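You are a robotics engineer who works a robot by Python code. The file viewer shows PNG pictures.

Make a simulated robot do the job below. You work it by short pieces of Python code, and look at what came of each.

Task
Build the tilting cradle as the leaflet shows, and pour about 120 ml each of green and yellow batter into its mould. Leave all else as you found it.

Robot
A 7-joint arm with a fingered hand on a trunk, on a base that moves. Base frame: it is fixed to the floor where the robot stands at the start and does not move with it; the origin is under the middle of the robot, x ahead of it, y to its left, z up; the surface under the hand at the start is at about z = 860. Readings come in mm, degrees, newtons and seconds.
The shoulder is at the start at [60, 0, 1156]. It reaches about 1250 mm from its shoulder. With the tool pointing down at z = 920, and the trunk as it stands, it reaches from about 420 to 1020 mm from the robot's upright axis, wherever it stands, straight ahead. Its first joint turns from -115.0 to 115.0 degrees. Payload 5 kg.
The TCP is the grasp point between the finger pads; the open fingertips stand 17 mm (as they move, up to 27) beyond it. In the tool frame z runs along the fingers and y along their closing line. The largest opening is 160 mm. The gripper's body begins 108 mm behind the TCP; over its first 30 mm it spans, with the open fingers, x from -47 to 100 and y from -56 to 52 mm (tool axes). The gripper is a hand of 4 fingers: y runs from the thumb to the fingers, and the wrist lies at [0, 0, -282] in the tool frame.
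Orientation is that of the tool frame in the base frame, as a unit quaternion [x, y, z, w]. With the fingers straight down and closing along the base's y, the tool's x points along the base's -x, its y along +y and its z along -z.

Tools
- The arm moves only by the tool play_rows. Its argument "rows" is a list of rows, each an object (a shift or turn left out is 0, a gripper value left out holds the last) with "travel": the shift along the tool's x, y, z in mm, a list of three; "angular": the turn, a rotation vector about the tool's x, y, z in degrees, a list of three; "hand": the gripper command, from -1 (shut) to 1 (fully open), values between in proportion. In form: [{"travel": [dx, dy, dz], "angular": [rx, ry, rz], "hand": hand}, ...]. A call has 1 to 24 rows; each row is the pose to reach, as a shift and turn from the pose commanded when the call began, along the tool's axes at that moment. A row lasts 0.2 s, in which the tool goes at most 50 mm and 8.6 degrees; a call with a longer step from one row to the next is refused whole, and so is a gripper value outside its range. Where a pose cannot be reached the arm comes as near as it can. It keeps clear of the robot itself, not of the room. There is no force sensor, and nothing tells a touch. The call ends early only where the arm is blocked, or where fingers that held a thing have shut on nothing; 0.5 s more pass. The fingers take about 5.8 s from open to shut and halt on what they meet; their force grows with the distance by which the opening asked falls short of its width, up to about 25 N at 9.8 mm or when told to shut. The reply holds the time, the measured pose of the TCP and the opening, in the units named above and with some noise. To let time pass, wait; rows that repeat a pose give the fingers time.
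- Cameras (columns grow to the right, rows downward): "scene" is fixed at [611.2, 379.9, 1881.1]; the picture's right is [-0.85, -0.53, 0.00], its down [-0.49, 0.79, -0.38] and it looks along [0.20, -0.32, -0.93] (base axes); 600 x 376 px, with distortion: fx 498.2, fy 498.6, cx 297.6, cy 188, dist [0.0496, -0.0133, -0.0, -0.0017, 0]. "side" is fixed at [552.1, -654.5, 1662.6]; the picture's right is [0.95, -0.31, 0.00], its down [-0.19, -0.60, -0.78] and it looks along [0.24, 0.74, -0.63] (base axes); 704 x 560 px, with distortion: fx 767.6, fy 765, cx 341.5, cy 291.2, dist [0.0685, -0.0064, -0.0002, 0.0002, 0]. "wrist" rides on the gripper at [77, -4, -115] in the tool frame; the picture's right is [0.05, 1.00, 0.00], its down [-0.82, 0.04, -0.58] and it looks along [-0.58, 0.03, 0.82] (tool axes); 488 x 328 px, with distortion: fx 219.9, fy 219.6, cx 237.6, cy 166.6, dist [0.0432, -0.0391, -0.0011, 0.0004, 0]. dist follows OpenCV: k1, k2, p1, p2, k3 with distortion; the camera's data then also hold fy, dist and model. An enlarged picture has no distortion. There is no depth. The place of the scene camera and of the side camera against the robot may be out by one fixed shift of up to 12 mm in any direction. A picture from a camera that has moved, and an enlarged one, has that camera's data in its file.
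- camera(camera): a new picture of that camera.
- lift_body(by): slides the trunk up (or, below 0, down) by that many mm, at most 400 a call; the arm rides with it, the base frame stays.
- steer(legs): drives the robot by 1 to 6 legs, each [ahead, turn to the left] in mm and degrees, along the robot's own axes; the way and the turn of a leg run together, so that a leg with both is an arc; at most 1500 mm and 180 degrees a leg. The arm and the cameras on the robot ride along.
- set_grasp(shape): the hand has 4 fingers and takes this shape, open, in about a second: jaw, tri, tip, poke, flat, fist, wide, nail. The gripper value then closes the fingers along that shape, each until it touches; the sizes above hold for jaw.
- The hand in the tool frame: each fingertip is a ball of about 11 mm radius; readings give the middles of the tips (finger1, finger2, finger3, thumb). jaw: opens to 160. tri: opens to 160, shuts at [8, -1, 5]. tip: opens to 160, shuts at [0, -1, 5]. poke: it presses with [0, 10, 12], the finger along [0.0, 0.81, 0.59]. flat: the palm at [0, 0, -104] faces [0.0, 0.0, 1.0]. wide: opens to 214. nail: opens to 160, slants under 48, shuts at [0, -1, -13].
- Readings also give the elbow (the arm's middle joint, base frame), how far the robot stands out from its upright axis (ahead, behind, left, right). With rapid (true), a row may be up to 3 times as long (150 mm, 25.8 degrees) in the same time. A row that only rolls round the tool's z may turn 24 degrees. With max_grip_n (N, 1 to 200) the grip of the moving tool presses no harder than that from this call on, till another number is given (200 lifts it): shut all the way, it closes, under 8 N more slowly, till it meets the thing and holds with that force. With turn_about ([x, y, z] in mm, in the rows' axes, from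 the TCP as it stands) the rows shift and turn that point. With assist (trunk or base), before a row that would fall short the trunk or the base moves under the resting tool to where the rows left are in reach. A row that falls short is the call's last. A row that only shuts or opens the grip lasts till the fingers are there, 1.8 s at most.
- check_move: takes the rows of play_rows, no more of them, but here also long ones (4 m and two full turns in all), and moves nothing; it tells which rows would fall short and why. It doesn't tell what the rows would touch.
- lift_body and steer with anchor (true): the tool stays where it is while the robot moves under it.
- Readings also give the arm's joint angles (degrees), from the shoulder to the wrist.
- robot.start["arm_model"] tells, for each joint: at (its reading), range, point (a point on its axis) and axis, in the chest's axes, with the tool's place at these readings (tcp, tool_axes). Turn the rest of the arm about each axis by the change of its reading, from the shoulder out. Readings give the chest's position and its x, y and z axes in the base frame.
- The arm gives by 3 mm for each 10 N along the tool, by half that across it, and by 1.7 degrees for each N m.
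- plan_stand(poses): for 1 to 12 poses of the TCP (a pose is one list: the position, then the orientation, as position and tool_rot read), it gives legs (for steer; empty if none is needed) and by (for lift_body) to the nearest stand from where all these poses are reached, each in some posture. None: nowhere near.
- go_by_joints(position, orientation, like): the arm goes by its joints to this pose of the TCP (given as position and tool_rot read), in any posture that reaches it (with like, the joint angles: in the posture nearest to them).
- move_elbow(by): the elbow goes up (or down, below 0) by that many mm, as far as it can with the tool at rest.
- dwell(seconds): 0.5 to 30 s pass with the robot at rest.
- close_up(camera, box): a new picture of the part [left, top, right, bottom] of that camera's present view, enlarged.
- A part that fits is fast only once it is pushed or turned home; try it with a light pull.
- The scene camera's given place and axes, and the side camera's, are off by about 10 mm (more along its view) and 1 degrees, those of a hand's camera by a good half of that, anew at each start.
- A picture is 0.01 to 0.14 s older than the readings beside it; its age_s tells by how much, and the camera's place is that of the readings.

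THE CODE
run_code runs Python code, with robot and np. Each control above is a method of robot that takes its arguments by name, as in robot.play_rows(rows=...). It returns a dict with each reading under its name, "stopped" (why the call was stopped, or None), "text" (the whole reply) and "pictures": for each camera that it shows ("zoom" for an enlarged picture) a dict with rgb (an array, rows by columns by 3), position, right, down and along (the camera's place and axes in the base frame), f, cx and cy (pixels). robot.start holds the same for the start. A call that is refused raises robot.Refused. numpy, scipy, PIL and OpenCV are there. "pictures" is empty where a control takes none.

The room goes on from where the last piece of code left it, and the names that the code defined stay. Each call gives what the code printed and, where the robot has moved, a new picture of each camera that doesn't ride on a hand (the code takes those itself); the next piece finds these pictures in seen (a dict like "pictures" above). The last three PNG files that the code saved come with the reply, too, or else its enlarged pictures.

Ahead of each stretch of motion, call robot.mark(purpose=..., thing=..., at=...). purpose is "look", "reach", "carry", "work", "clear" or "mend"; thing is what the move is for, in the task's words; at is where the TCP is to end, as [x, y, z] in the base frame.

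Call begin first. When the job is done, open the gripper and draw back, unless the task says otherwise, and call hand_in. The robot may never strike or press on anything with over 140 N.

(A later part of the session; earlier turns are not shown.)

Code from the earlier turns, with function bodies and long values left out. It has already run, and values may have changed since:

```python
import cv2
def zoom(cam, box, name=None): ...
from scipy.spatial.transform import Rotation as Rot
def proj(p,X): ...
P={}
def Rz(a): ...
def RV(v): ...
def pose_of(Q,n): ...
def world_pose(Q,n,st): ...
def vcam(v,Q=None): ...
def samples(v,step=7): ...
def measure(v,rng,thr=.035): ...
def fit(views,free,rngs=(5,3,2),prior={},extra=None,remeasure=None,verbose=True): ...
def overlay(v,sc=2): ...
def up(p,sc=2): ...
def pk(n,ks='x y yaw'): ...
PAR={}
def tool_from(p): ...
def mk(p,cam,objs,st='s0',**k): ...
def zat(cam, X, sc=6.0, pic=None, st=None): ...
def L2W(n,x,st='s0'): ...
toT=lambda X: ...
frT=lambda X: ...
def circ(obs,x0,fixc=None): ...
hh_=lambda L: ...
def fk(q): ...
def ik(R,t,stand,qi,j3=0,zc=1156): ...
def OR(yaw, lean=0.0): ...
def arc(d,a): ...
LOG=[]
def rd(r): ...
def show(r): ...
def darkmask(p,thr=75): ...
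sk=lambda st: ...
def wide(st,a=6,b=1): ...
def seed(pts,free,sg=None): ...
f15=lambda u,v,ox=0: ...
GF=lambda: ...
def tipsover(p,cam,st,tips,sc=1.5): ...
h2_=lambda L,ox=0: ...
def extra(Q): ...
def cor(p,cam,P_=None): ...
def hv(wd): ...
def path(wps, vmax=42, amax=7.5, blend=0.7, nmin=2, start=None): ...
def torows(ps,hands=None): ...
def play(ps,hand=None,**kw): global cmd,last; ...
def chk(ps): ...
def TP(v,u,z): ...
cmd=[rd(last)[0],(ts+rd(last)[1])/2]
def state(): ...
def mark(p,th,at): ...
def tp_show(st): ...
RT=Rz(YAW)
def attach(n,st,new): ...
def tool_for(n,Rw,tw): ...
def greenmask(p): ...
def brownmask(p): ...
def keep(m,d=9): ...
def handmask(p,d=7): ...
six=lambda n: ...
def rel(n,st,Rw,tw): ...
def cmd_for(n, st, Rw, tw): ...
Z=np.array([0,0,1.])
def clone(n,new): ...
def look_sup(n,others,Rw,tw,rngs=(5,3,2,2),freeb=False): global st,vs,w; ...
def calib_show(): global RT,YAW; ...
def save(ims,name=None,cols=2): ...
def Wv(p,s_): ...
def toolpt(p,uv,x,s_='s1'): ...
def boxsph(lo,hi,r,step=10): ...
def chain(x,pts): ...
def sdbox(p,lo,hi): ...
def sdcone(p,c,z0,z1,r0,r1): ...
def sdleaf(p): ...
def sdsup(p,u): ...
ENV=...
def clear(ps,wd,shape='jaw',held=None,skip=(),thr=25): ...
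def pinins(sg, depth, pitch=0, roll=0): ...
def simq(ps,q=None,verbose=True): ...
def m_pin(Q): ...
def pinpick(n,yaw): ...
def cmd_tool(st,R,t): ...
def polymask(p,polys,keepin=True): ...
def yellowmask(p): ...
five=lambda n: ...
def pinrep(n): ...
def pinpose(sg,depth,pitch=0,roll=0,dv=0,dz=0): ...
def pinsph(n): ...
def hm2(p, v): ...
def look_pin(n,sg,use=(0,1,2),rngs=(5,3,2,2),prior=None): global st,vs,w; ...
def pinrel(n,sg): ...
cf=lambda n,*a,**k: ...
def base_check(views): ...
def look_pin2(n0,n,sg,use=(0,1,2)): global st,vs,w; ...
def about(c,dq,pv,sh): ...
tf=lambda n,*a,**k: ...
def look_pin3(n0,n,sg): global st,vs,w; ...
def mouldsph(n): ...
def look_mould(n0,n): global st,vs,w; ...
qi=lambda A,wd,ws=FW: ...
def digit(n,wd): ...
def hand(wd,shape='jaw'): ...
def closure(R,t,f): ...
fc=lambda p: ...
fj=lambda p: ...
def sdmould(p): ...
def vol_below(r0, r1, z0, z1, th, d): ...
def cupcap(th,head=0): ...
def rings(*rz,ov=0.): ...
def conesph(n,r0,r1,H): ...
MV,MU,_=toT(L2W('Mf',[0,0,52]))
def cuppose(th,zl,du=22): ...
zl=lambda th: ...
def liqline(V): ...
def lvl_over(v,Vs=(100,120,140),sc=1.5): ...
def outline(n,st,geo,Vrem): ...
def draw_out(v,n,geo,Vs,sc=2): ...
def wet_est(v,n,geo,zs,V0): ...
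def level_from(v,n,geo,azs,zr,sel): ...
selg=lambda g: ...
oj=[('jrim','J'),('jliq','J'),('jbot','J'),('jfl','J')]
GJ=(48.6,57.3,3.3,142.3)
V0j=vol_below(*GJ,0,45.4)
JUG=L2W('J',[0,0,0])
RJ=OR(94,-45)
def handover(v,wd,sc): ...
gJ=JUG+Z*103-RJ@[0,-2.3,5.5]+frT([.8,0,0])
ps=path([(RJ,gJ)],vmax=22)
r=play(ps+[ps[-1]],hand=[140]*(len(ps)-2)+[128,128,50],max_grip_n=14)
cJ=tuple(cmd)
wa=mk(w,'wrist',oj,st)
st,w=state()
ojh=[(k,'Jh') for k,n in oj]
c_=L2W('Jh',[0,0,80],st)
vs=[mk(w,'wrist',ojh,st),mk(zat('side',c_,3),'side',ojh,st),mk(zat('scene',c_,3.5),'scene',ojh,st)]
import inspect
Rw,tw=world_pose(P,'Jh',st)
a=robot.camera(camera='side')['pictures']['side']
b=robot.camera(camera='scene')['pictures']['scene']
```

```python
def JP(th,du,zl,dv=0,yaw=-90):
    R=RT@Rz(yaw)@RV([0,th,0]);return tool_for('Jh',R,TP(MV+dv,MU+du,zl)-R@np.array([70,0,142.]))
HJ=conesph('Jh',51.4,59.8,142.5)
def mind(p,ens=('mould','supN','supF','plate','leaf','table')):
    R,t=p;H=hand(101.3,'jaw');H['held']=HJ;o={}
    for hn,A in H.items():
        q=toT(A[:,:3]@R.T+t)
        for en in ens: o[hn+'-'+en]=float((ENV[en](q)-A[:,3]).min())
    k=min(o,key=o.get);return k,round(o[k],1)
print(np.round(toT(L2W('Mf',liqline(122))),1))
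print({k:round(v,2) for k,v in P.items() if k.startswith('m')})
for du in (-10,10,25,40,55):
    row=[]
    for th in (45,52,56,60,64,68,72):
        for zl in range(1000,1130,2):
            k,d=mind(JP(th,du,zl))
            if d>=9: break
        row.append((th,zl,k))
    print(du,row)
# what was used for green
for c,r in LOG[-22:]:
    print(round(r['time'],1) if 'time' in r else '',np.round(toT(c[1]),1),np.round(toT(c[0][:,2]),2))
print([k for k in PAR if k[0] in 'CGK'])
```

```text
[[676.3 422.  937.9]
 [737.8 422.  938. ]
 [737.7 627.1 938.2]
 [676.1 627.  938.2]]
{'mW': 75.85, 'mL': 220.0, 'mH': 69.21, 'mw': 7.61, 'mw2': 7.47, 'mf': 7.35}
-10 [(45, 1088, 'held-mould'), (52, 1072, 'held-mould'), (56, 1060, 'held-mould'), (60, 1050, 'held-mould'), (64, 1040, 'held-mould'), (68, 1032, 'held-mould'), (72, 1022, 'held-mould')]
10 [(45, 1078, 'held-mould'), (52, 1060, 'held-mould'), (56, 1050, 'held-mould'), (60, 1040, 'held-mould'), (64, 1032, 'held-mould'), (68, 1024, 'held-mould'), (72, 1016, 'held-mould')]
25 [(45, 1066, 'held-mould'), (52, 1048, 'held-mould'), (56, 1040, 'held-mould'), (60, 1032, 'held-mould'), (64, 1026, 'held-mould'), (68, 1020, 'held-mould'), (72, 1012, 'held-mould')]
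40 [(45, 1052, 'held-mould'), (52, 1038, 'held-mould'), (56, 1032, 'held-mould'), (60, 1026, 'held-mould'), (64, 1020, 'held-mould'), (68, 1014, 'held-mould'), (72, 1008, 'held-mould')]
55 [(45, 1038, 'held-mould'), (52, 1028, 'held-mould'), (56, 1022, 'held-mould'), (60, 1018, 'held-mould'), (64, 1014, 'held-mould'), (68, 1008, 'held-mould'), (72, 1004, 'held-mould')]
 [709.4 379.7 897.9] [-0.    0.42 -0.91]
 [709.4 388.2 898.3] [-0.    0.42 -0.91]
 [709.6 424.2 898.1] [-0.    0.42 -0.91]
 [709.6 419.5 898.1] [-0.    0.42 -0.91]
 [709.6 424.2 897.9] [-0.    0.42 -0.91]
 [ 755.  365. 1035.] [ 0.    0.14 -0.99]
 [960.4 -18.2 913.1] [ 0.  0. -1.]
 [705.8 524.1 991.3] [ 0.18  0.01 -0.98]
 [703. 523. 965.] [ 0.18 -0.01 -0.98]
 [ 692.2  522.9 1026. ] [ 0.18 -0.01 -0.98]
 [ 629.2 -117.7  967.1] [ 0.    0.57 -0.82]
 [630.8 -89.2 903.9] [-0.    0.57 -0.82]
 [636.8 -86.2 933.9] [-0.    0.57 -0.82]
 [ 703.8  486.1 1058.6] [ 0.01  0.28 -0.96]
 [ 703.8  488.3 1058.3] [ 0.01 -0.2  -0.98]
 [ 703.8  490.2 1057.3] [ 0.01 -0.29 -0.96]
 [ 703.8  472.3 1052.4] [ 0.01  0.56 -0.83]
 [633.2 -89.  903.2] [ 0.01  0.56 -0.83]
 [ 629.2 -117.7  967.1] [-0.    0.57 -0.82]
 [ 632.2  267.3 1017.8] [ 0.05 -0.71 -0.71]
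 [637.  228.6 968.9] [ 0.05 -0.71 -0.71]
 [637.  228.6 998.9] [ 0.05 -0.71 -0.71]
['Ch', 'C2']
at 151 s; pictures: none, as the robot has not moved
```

```python
DU=35;DV=1.5
def JU(v,u,zb,th=0,yaw=-86):
    R=RT@Rz(yaw)@RV([0,th,0]);return tool_for('Jh',R,TP(v,u,zb))
# mould rim and cross-section
for y in (-1,1):
    print(np.round(toT(L2W('Mf',[[y*(P['mW']/2-P['mw']),0,P['mH']],[y*P['mW']/2,0,P['mH']],[0,y*(P['mW']/2-P['mw']),P['mH']],[0,y*P['mW']/2,P['mH']]])),1))
wps=[JU(640,240,985,2,-86.5),JU(672,360,1022,10,-88),JU(698,540,1026,28,-89.7),JP(50,DU,1050,DV)]
ps=path(wps,vmax=30,amax=4.5,blend=1.6)
clear(ps,101.3,held=HJ,skip=['jug','handle'],thr=45)
chk(ps);q=simq(ps)
Rh,th_=pose_of(P,'Jh')
for R,t in ps:
    Rj=R@Rh;tj=R@th_+t
    print(np.round(toT(t)),np.round(toT(tj)),round(np.degrees(np.arccos(Rj[2,2])),1),mind((R,t)))
ps2=[JP(th,DU,z,DV) for th,z in [(54,1042),(58,1034),(62,1027),(66,1021),(70,1015),(74,1010)]]
simq(ps2,q[-1,:7]);print([mind(p) for p in ps2])
```

```text
[[668.1 524.4 983.9]
 [660.6 524.4 982.6]
 [697.9 494.1 989.2]
 [698.  486.5 989.2]]
[[727.8 524.5 994.5]
 [735.3 524.5 995.8]
 [697.9 554.8 989.3]
 [697.9 562.4 989.3]]
19 clearance [('held-mould', -4.4, 16), ('held-supF', 30.2, 15), ('held-table', 39.5, 0)]
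19 every row is in reach
fingertips at the last pose, as now bent (base frame): [[960.0, 320.0, 1080.0], [954.0, 290.0, 1078.0], [939.0, 264.0, 1075.0], [831.0, 341.0, 1080.0]]
[[  4  27 -21 125 -37  57  53   0]
 [  4  22 -21 123 -35  62  49   0]
 [  4  20 -20 118 -32  67  46   0]
 [  4  20 -18 112 -27  70  43   0]
 [  4  21 -16 106 -22  71  42   0]
 [  5  23 -14 101 -16  71  41   0]
 [  6  25 -12  97 -10  68  40   0]
 [  7  26  -9  95  -3  64  39   0]
 [  9  28  -6  94   3  58  37   0]
 [ 10  29  -4  94   7  55  36   0]] max step [1. 3. 2. 3. 3. 3. 2.]
[ 638.  230. 1008.] [633. 226. 901.] 0.2 ('held-table', 39.5)
[ 640.  235. 1032.] [636. 232. 925.] 0.9 ('held-table', 63.1)
[ 644.  243. 1057.] [639. 242. 950.] 1.7 ('held-table', 87.5)
[ 648.  255. 1078.] [644. 256. 972.] 2.9 ('held-mould', 107.6)
[ 654.  273. 1095.] [649. 277. 988.] 4.4 ('held-mould', 87.4)
[ 661.  295. 1107.] [ 656.  303. 1000.] 6.3 ('held-mould', 65.3)
[ 668.  321. 1115.] [ 663.  332. 1009.] 8.4 ('held-mould', 45.4)
[ 675.  347. 1121.] [ 670.  364. 1016.] 11.0 ('held-mould', 34.5)
[ 681.  375. 1124.] [ 676.  397. 1019.] 13.9 ('held-mould', 27.9)
[ 687.  403. 1124.] [ 682.  431. 1021.] 17.1 ('held-mould', 20.4)
[ 691.  432. 1124.] [ 687.  465. 1022.] 20.6 ('held-mould', 14.8)
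[ 696.  460. 1122.] [ 691.  500. 1023.] 24.2 ('held-mould', 11.8)
[ 699.  489. 1118.] [ 695.  535. 1022.] 28.0 ('held-mould', 8.1)
[ 702.  517. 1113.] [ 697.  570. 1021.] 32.0 ('held-mould', 3.6)
[ 704.  545. 1107.] [ 699.  605. 1019.] 36.1 ('held-mould', -0.2)
[ 705.  573. 1100.] [ 700.  639. 1017.] 40.4 ('held-mould', -4.1)
[ 706.  601. 1093.] [ 701.  673. 1014.] 44.8 ('held-mould', -4.4)
[ 707.  626. 1086.] [ 702.  703. 1013.] 48.7 ('held-mould', 7.8)
[ 707.  634. 1084.] [ 702.  713. 1012.] 50.0 ('held-mould', 12.8)
[[ 15  27  -1  99  14  47  28   0]
 [ 22  25   4 104  24  41  18   0]
 [ 31  24  10 108  35  37   5   0]] max step [4. 1. 3. 3. 6. 4. 7.]
[('held-mould', 12.4), ('held-mould', 12.0), ('held-mould', 11.3), ('held-mould', 11.6), ('held-mould', 11.6), ('held-mould', 12.0)]
at 151 s; pictures: scene, side
```

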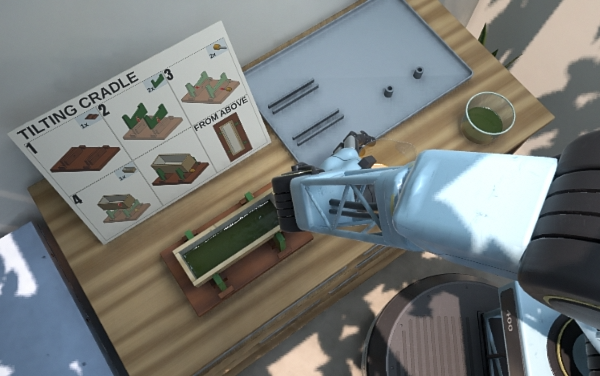

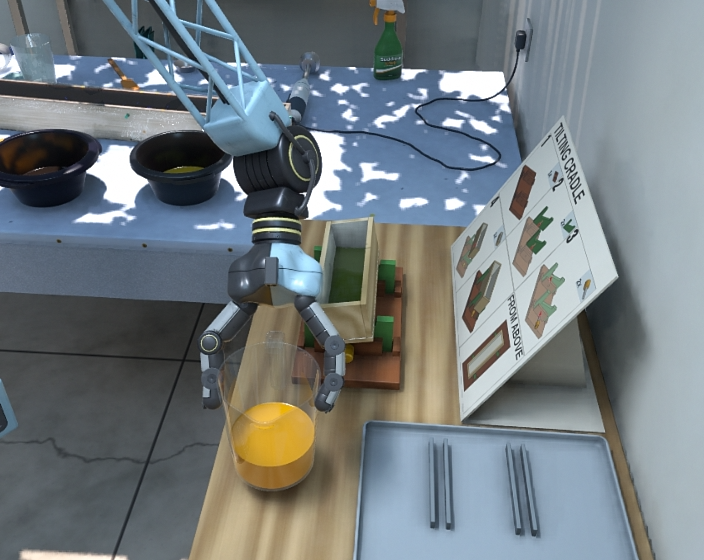

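```python
wps=[JU(642,245,990,2,-86.5),JU(672,360,1032,9,-88),JU(696,540,1046,24,-89.6),JU(702,675,1050,39,-90),JP(50,DU,1055,DV)]
ps=path(wps,vmax=30,amax=4.2,blend=1.3)
clear(ps,101.3,held=HJ,skip=['jug','handle'],thr=60)
chk(ps);q=simq(ps)
for R,t in ps:
    Rj=R@Rh;tj=R@th_+t
    print(np.round(toT(t)),np.round(toT(tj)),round(np.degrees(np.arccos(Rj[2,2])),1),mind((R,t)))
```

```text
21 clearance [('held-mould', 14.3, 17), ('held-table', 39.6, 0), ('cam-mould', 55.8, 0)]
21 every row is in reach
fingertips at the last pose, as now bent (base frame): [[960.0, 320.0, 1085.0], [954.0, 290.0, 1083.0], [939.0, 264.0, 1080.0], [831.0, 341.0, 1085.0]]
[[  4  27 -21 125 -37  57  53   0]
 [  4  22 -21 123 -36  62  49   0]
 [  4  19 -20 118 -33  68  46   0]
 [  4  20 -18 112 -28  71  43   0]
 [  4  21 -17 106 -23  74  42   0]
 [  4  23 -15 100 -18  75  42   0]
 [  4  25 -13  95 -13  74  42   0]
 [  5  27 -11  91  -8  73  42   0]
 [  6  28  -9  89  -2  68  41   0]
 [  8  28  -6  91   3  61  39   0]
 [ 10  29  -5  93   7  55  36   0]] max step [1. 3. 1. 3. 3. 4. 2.]
[ 638.  230. 1008.] [633. 226. 901.] 0.2 ('held-table', 39.6)
[ 640.  235. 1032.] [636. 232. 926.] 0.7 ('held-table', 63.9)
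[ 644.  242. 1059.] [639. 240. 952.] 1.4 ('held-table', 89.6)
[ 648.  253. 1082.] [643. 253. 975.] 2.4 ('held-mould', 110.7)
[ 653.  270. 1100.] [649. 272. 993.] 3.6 ('held-mould', 92.4)
[ 660.  292. 1113.] [ 655.  297. 1007.] 5.2 ('held-mould', 72.3)
[ 667.  317. 1124.] [ 662.  326. 1018.] 7.0 ('held-mould', 54.8)
[ 674.  343. 1132.] [ 669.  356. 1026.] 9.1 ('held-mould', 45.6)
[ 680.  370. 1137.] [ 675.  387. 1032.] 11.4 ('held-mould', 41.6)
[ 685.  398. 1140.] [ 680.  420. 1035.] 14.0 ('held-mould', 37.2)
[ 689.  427. 1141.] [ 684.  453. 1038.] 16.8 ('held-mould', 33.5)
[ 693.  455. 1142.] [ 689.  487. 1041.] 19.6 ('held-mould', 33.2)
[ 697.  483. 1143.] [ 692.  521. 1043.] 22.7 ('held-mould', 32.6)
[ 700.  512. 1142.] [ 696.  555. 1045.] 26.0 ('held-mould', 31.4)
[ 702.  540. 1141.] [ 698.  589. 1046.] 29.6 ('held-mould', 29.5)
[ 704.  567. 1137.] [ 700.  622. 1046.] 33.4 ('held-mould', 26.6)
[ 705.  591. 1131.] [ 701.  652. 1044.] 37.2 ('held-mould', 21.7)
[ 706.  609. 1122.] [ 702.  676. 1039.] 41.2 ('held-mould', 14.3)
[ 707.  622. 1108.] [ 702.  695. 1030.] 45.2 ('held-mould', 18.0)
[ 707.  631. 1094.] [ 702.  709. 1021.] 48.8 ('held-mould', 17.4)
[ 707.  634. 1089.] [ 702.  713. 1017.] 50.0 ('held-mould', 16.5)
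at 151 s; pictures: scene, side
```

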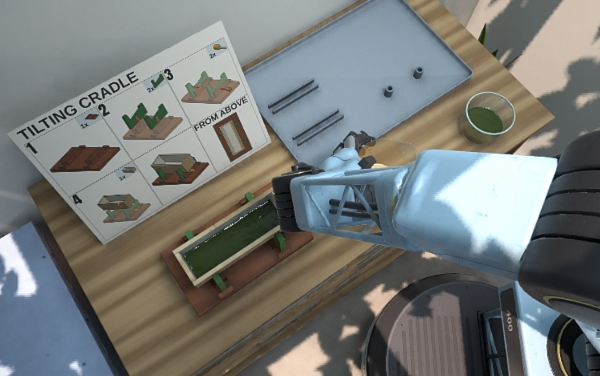

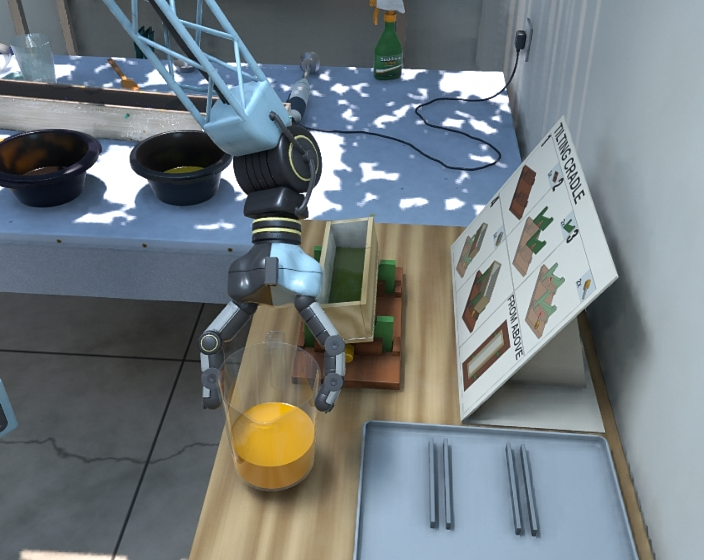

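```python
mark('carry','jug of yellow batter',ps[-1][1])
play(ps,hand=50,max_grip_n=19)
st,w=state()
Xl=L2W('Jh',[70,0,142],st);print(toT(Xl))
a=zat('side',L2W('Jh',[40,0,100],st),4);b=zat('scene',L2W('Jh',[20,0,90],st),3.5)
ojr=[('jrim','Jh'),('jbot','Jh'),('jfl','Jh')]
vs=[mk(w,'wrist',ojr,st),mk(a,'side',ojr,st),mk(b,'scene',ojr,st)]
save([overlay(v,1.5) for v in vs],cols=2)
save([draw_out(v,'Jh',GJ,[V0j-20,V0j,V0j+20],2 if v['cam']=='wrist' else 1.4) for v in vs],cols=2)
```

```text
t 155.5 stopped None T [ 706.08  634.27 1089.1 ] err [-0.73  0.07  0.25] [-0.18, -0.0, 0.02] w 100.5 q [9.5, 28.5, -4.7, 93.3, 6.9, 55.3, 36.2] tips [[29.7, 55.7, 5.7], [0.6, 62.5, 6.6], [-29.4, 59.6, 6.4], [0.5, -71.6, 4.1]]
s44 cam-derived tool minus cmd [ 0.86 -0.01 -0.58] [-0.29 -0.    0.07]
[ 703.38  559.27 1054.81]
tilt 49.71
tilt 49.71
tilt 49.71
at 157 s; pictures: scene, side, p50.png, p51.png
```

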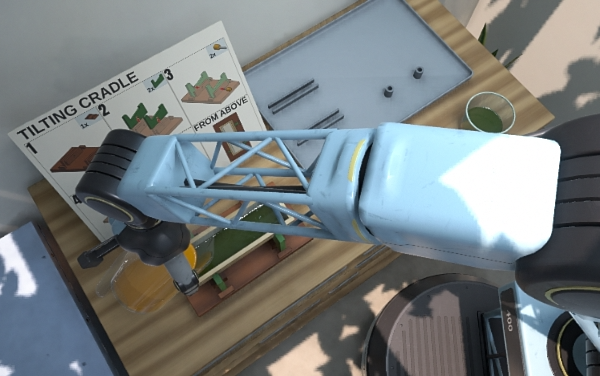

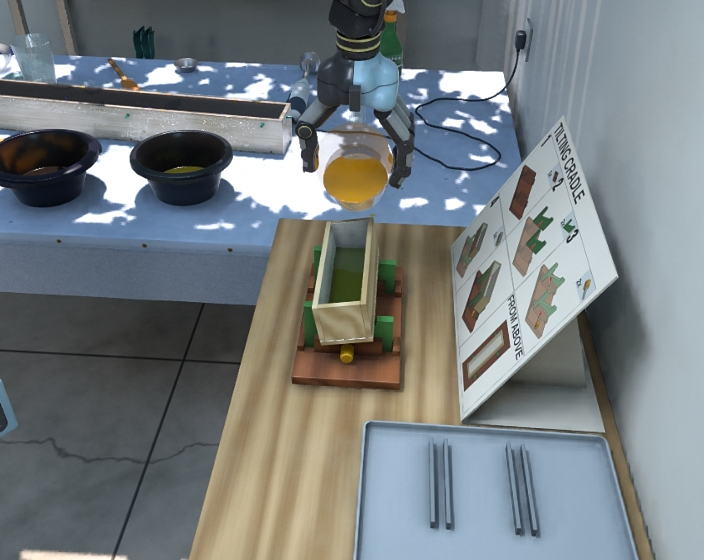

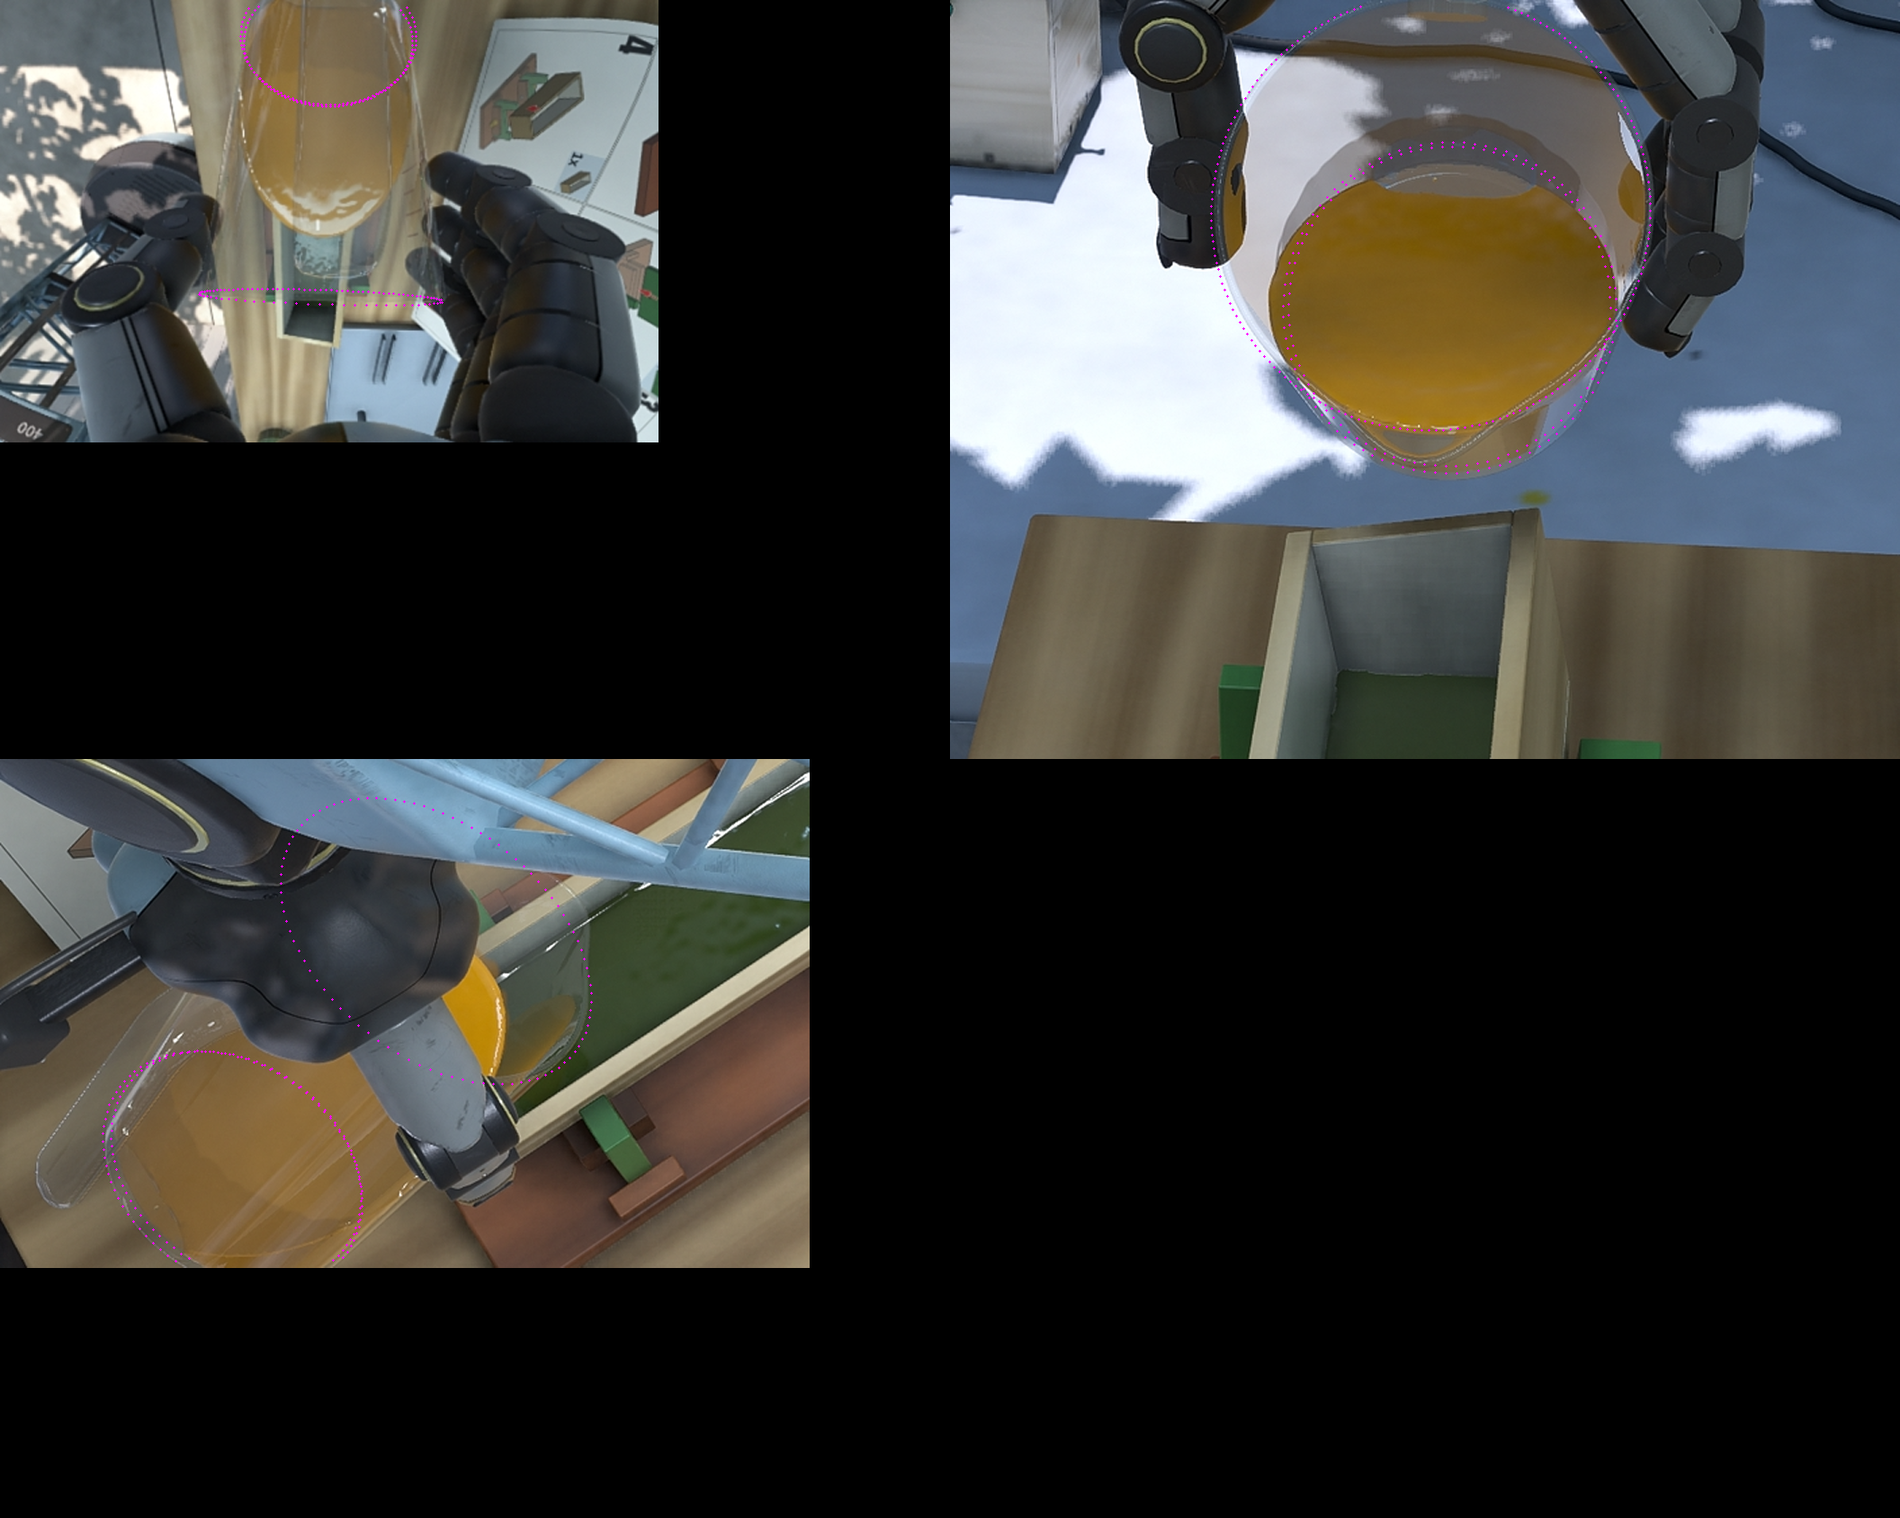

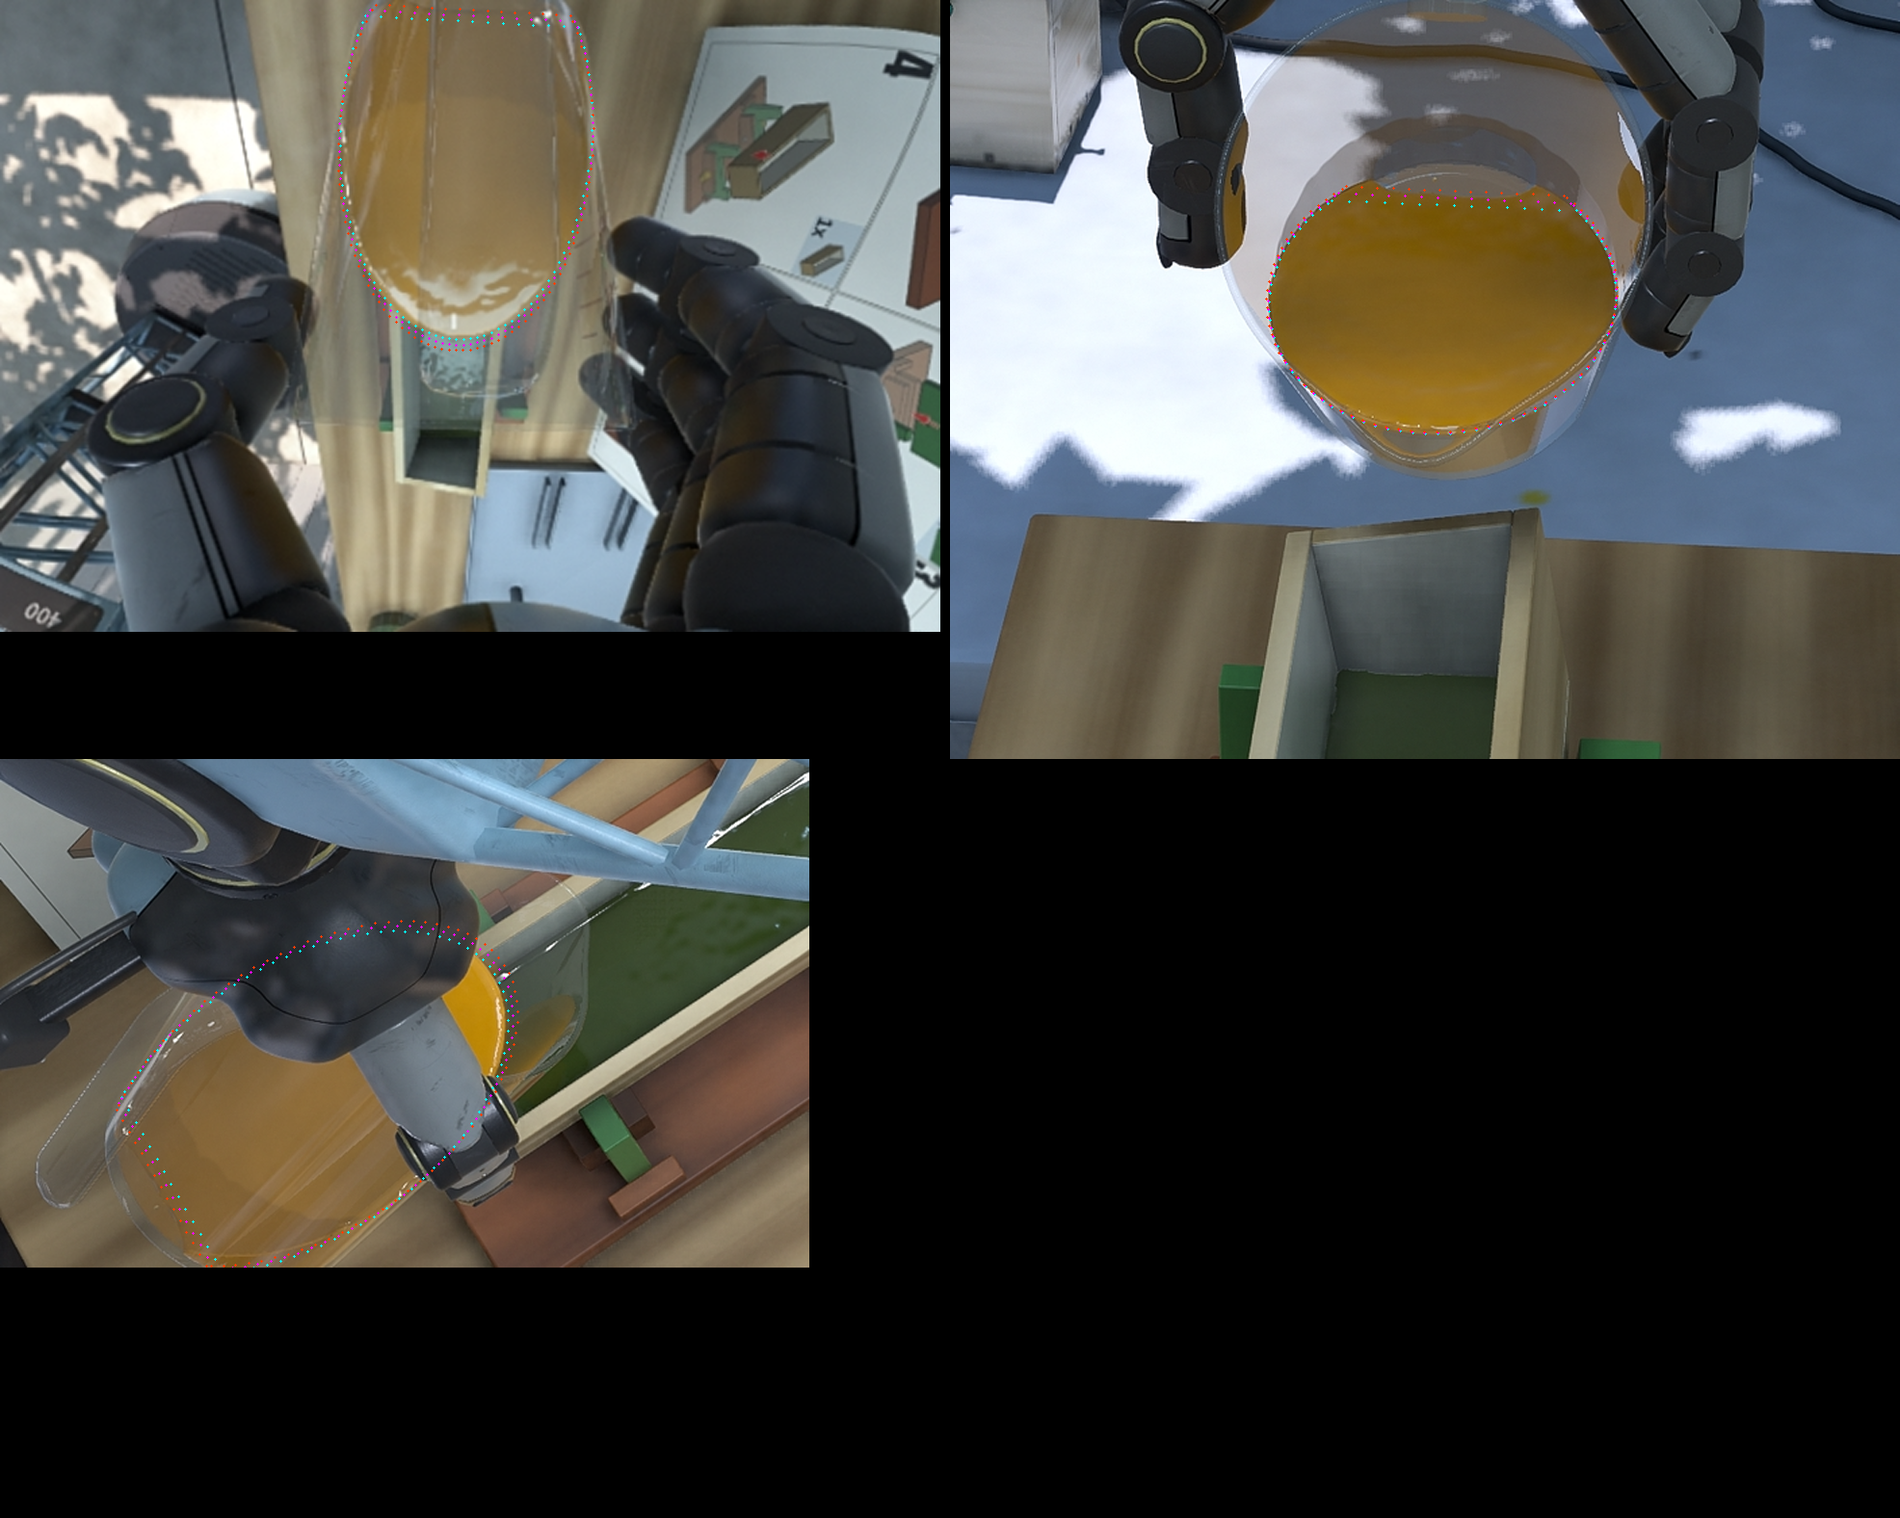

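```python
st,w=state()
a=zat('side',L2W('Jh',[20,0,100],st),5);b=zat('scene',L2W('Jh',[10,0,70],st),3.2)
wz=zoom('wrist',[110,0,380,250])
vs=[mk(wz,'wrist',ojr,st),mk(a,'side',ojr,st),mk(b,'scene',ojr,st)]
Pb2=dict(P)
fit(vs,['Jh.x','Jh.y','Jh.z','Jh.ry'],rngs=(5,3,2))
Rw,tw=world_pose(P,'Jh',st);print(toT(L2W('Jh',[70,0,142],st)),np.degrees(np.arccos(Rw[2,2])))
ims=[]
for v in vs:
    im=draw_out(v,'Jh',GJ,[V0j-20,V0j,V0j+20],1.4)
    for x,y in (proj(vcam(v),L2W('Jh',[[70,0,142]],st))+.5)*1.4-.5: cv2.circle(im,(int(x),int(y)),3,(255,0,0),1)
    ims.append(im)
s0=robot.start['pictures']['side']['rgb'];ims.append(cv2.resize(s0[170:260,320:430],None,fx=7,fy=7,interpolation=cv2.INTER_CUBIC))
save(ims,cols=2)
save([overlay(v,1.4) for v in vs],cols=2)
XF=TP(702,627,950)
m1=zat('side',XF,6);vM0=mk(m1,'side',[('mould','Mf')],st)
save([lvl_over(vM0,(122,137,257),2)],cols=1)
```

```text
s45 cam-derived tool minus cmd [ 0.85 -0.04 -0.67] [-0.31  0.01  0.07]
views [(68, 0.61), (134, 0.54), (105, 1.08)]
Jh.x=72.34(0.17); Jh.y=-3.88(0.09); Jh.z=77.51(0.16); Jh.ry=-0.26(0.09)
[ 704.14  559.23 1056.02] 49.4348468412581
tilt 49.43
tilt 49.43
tilt 49.43
at 158 s; pictures: p52.png, p53.png, p54.png
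```

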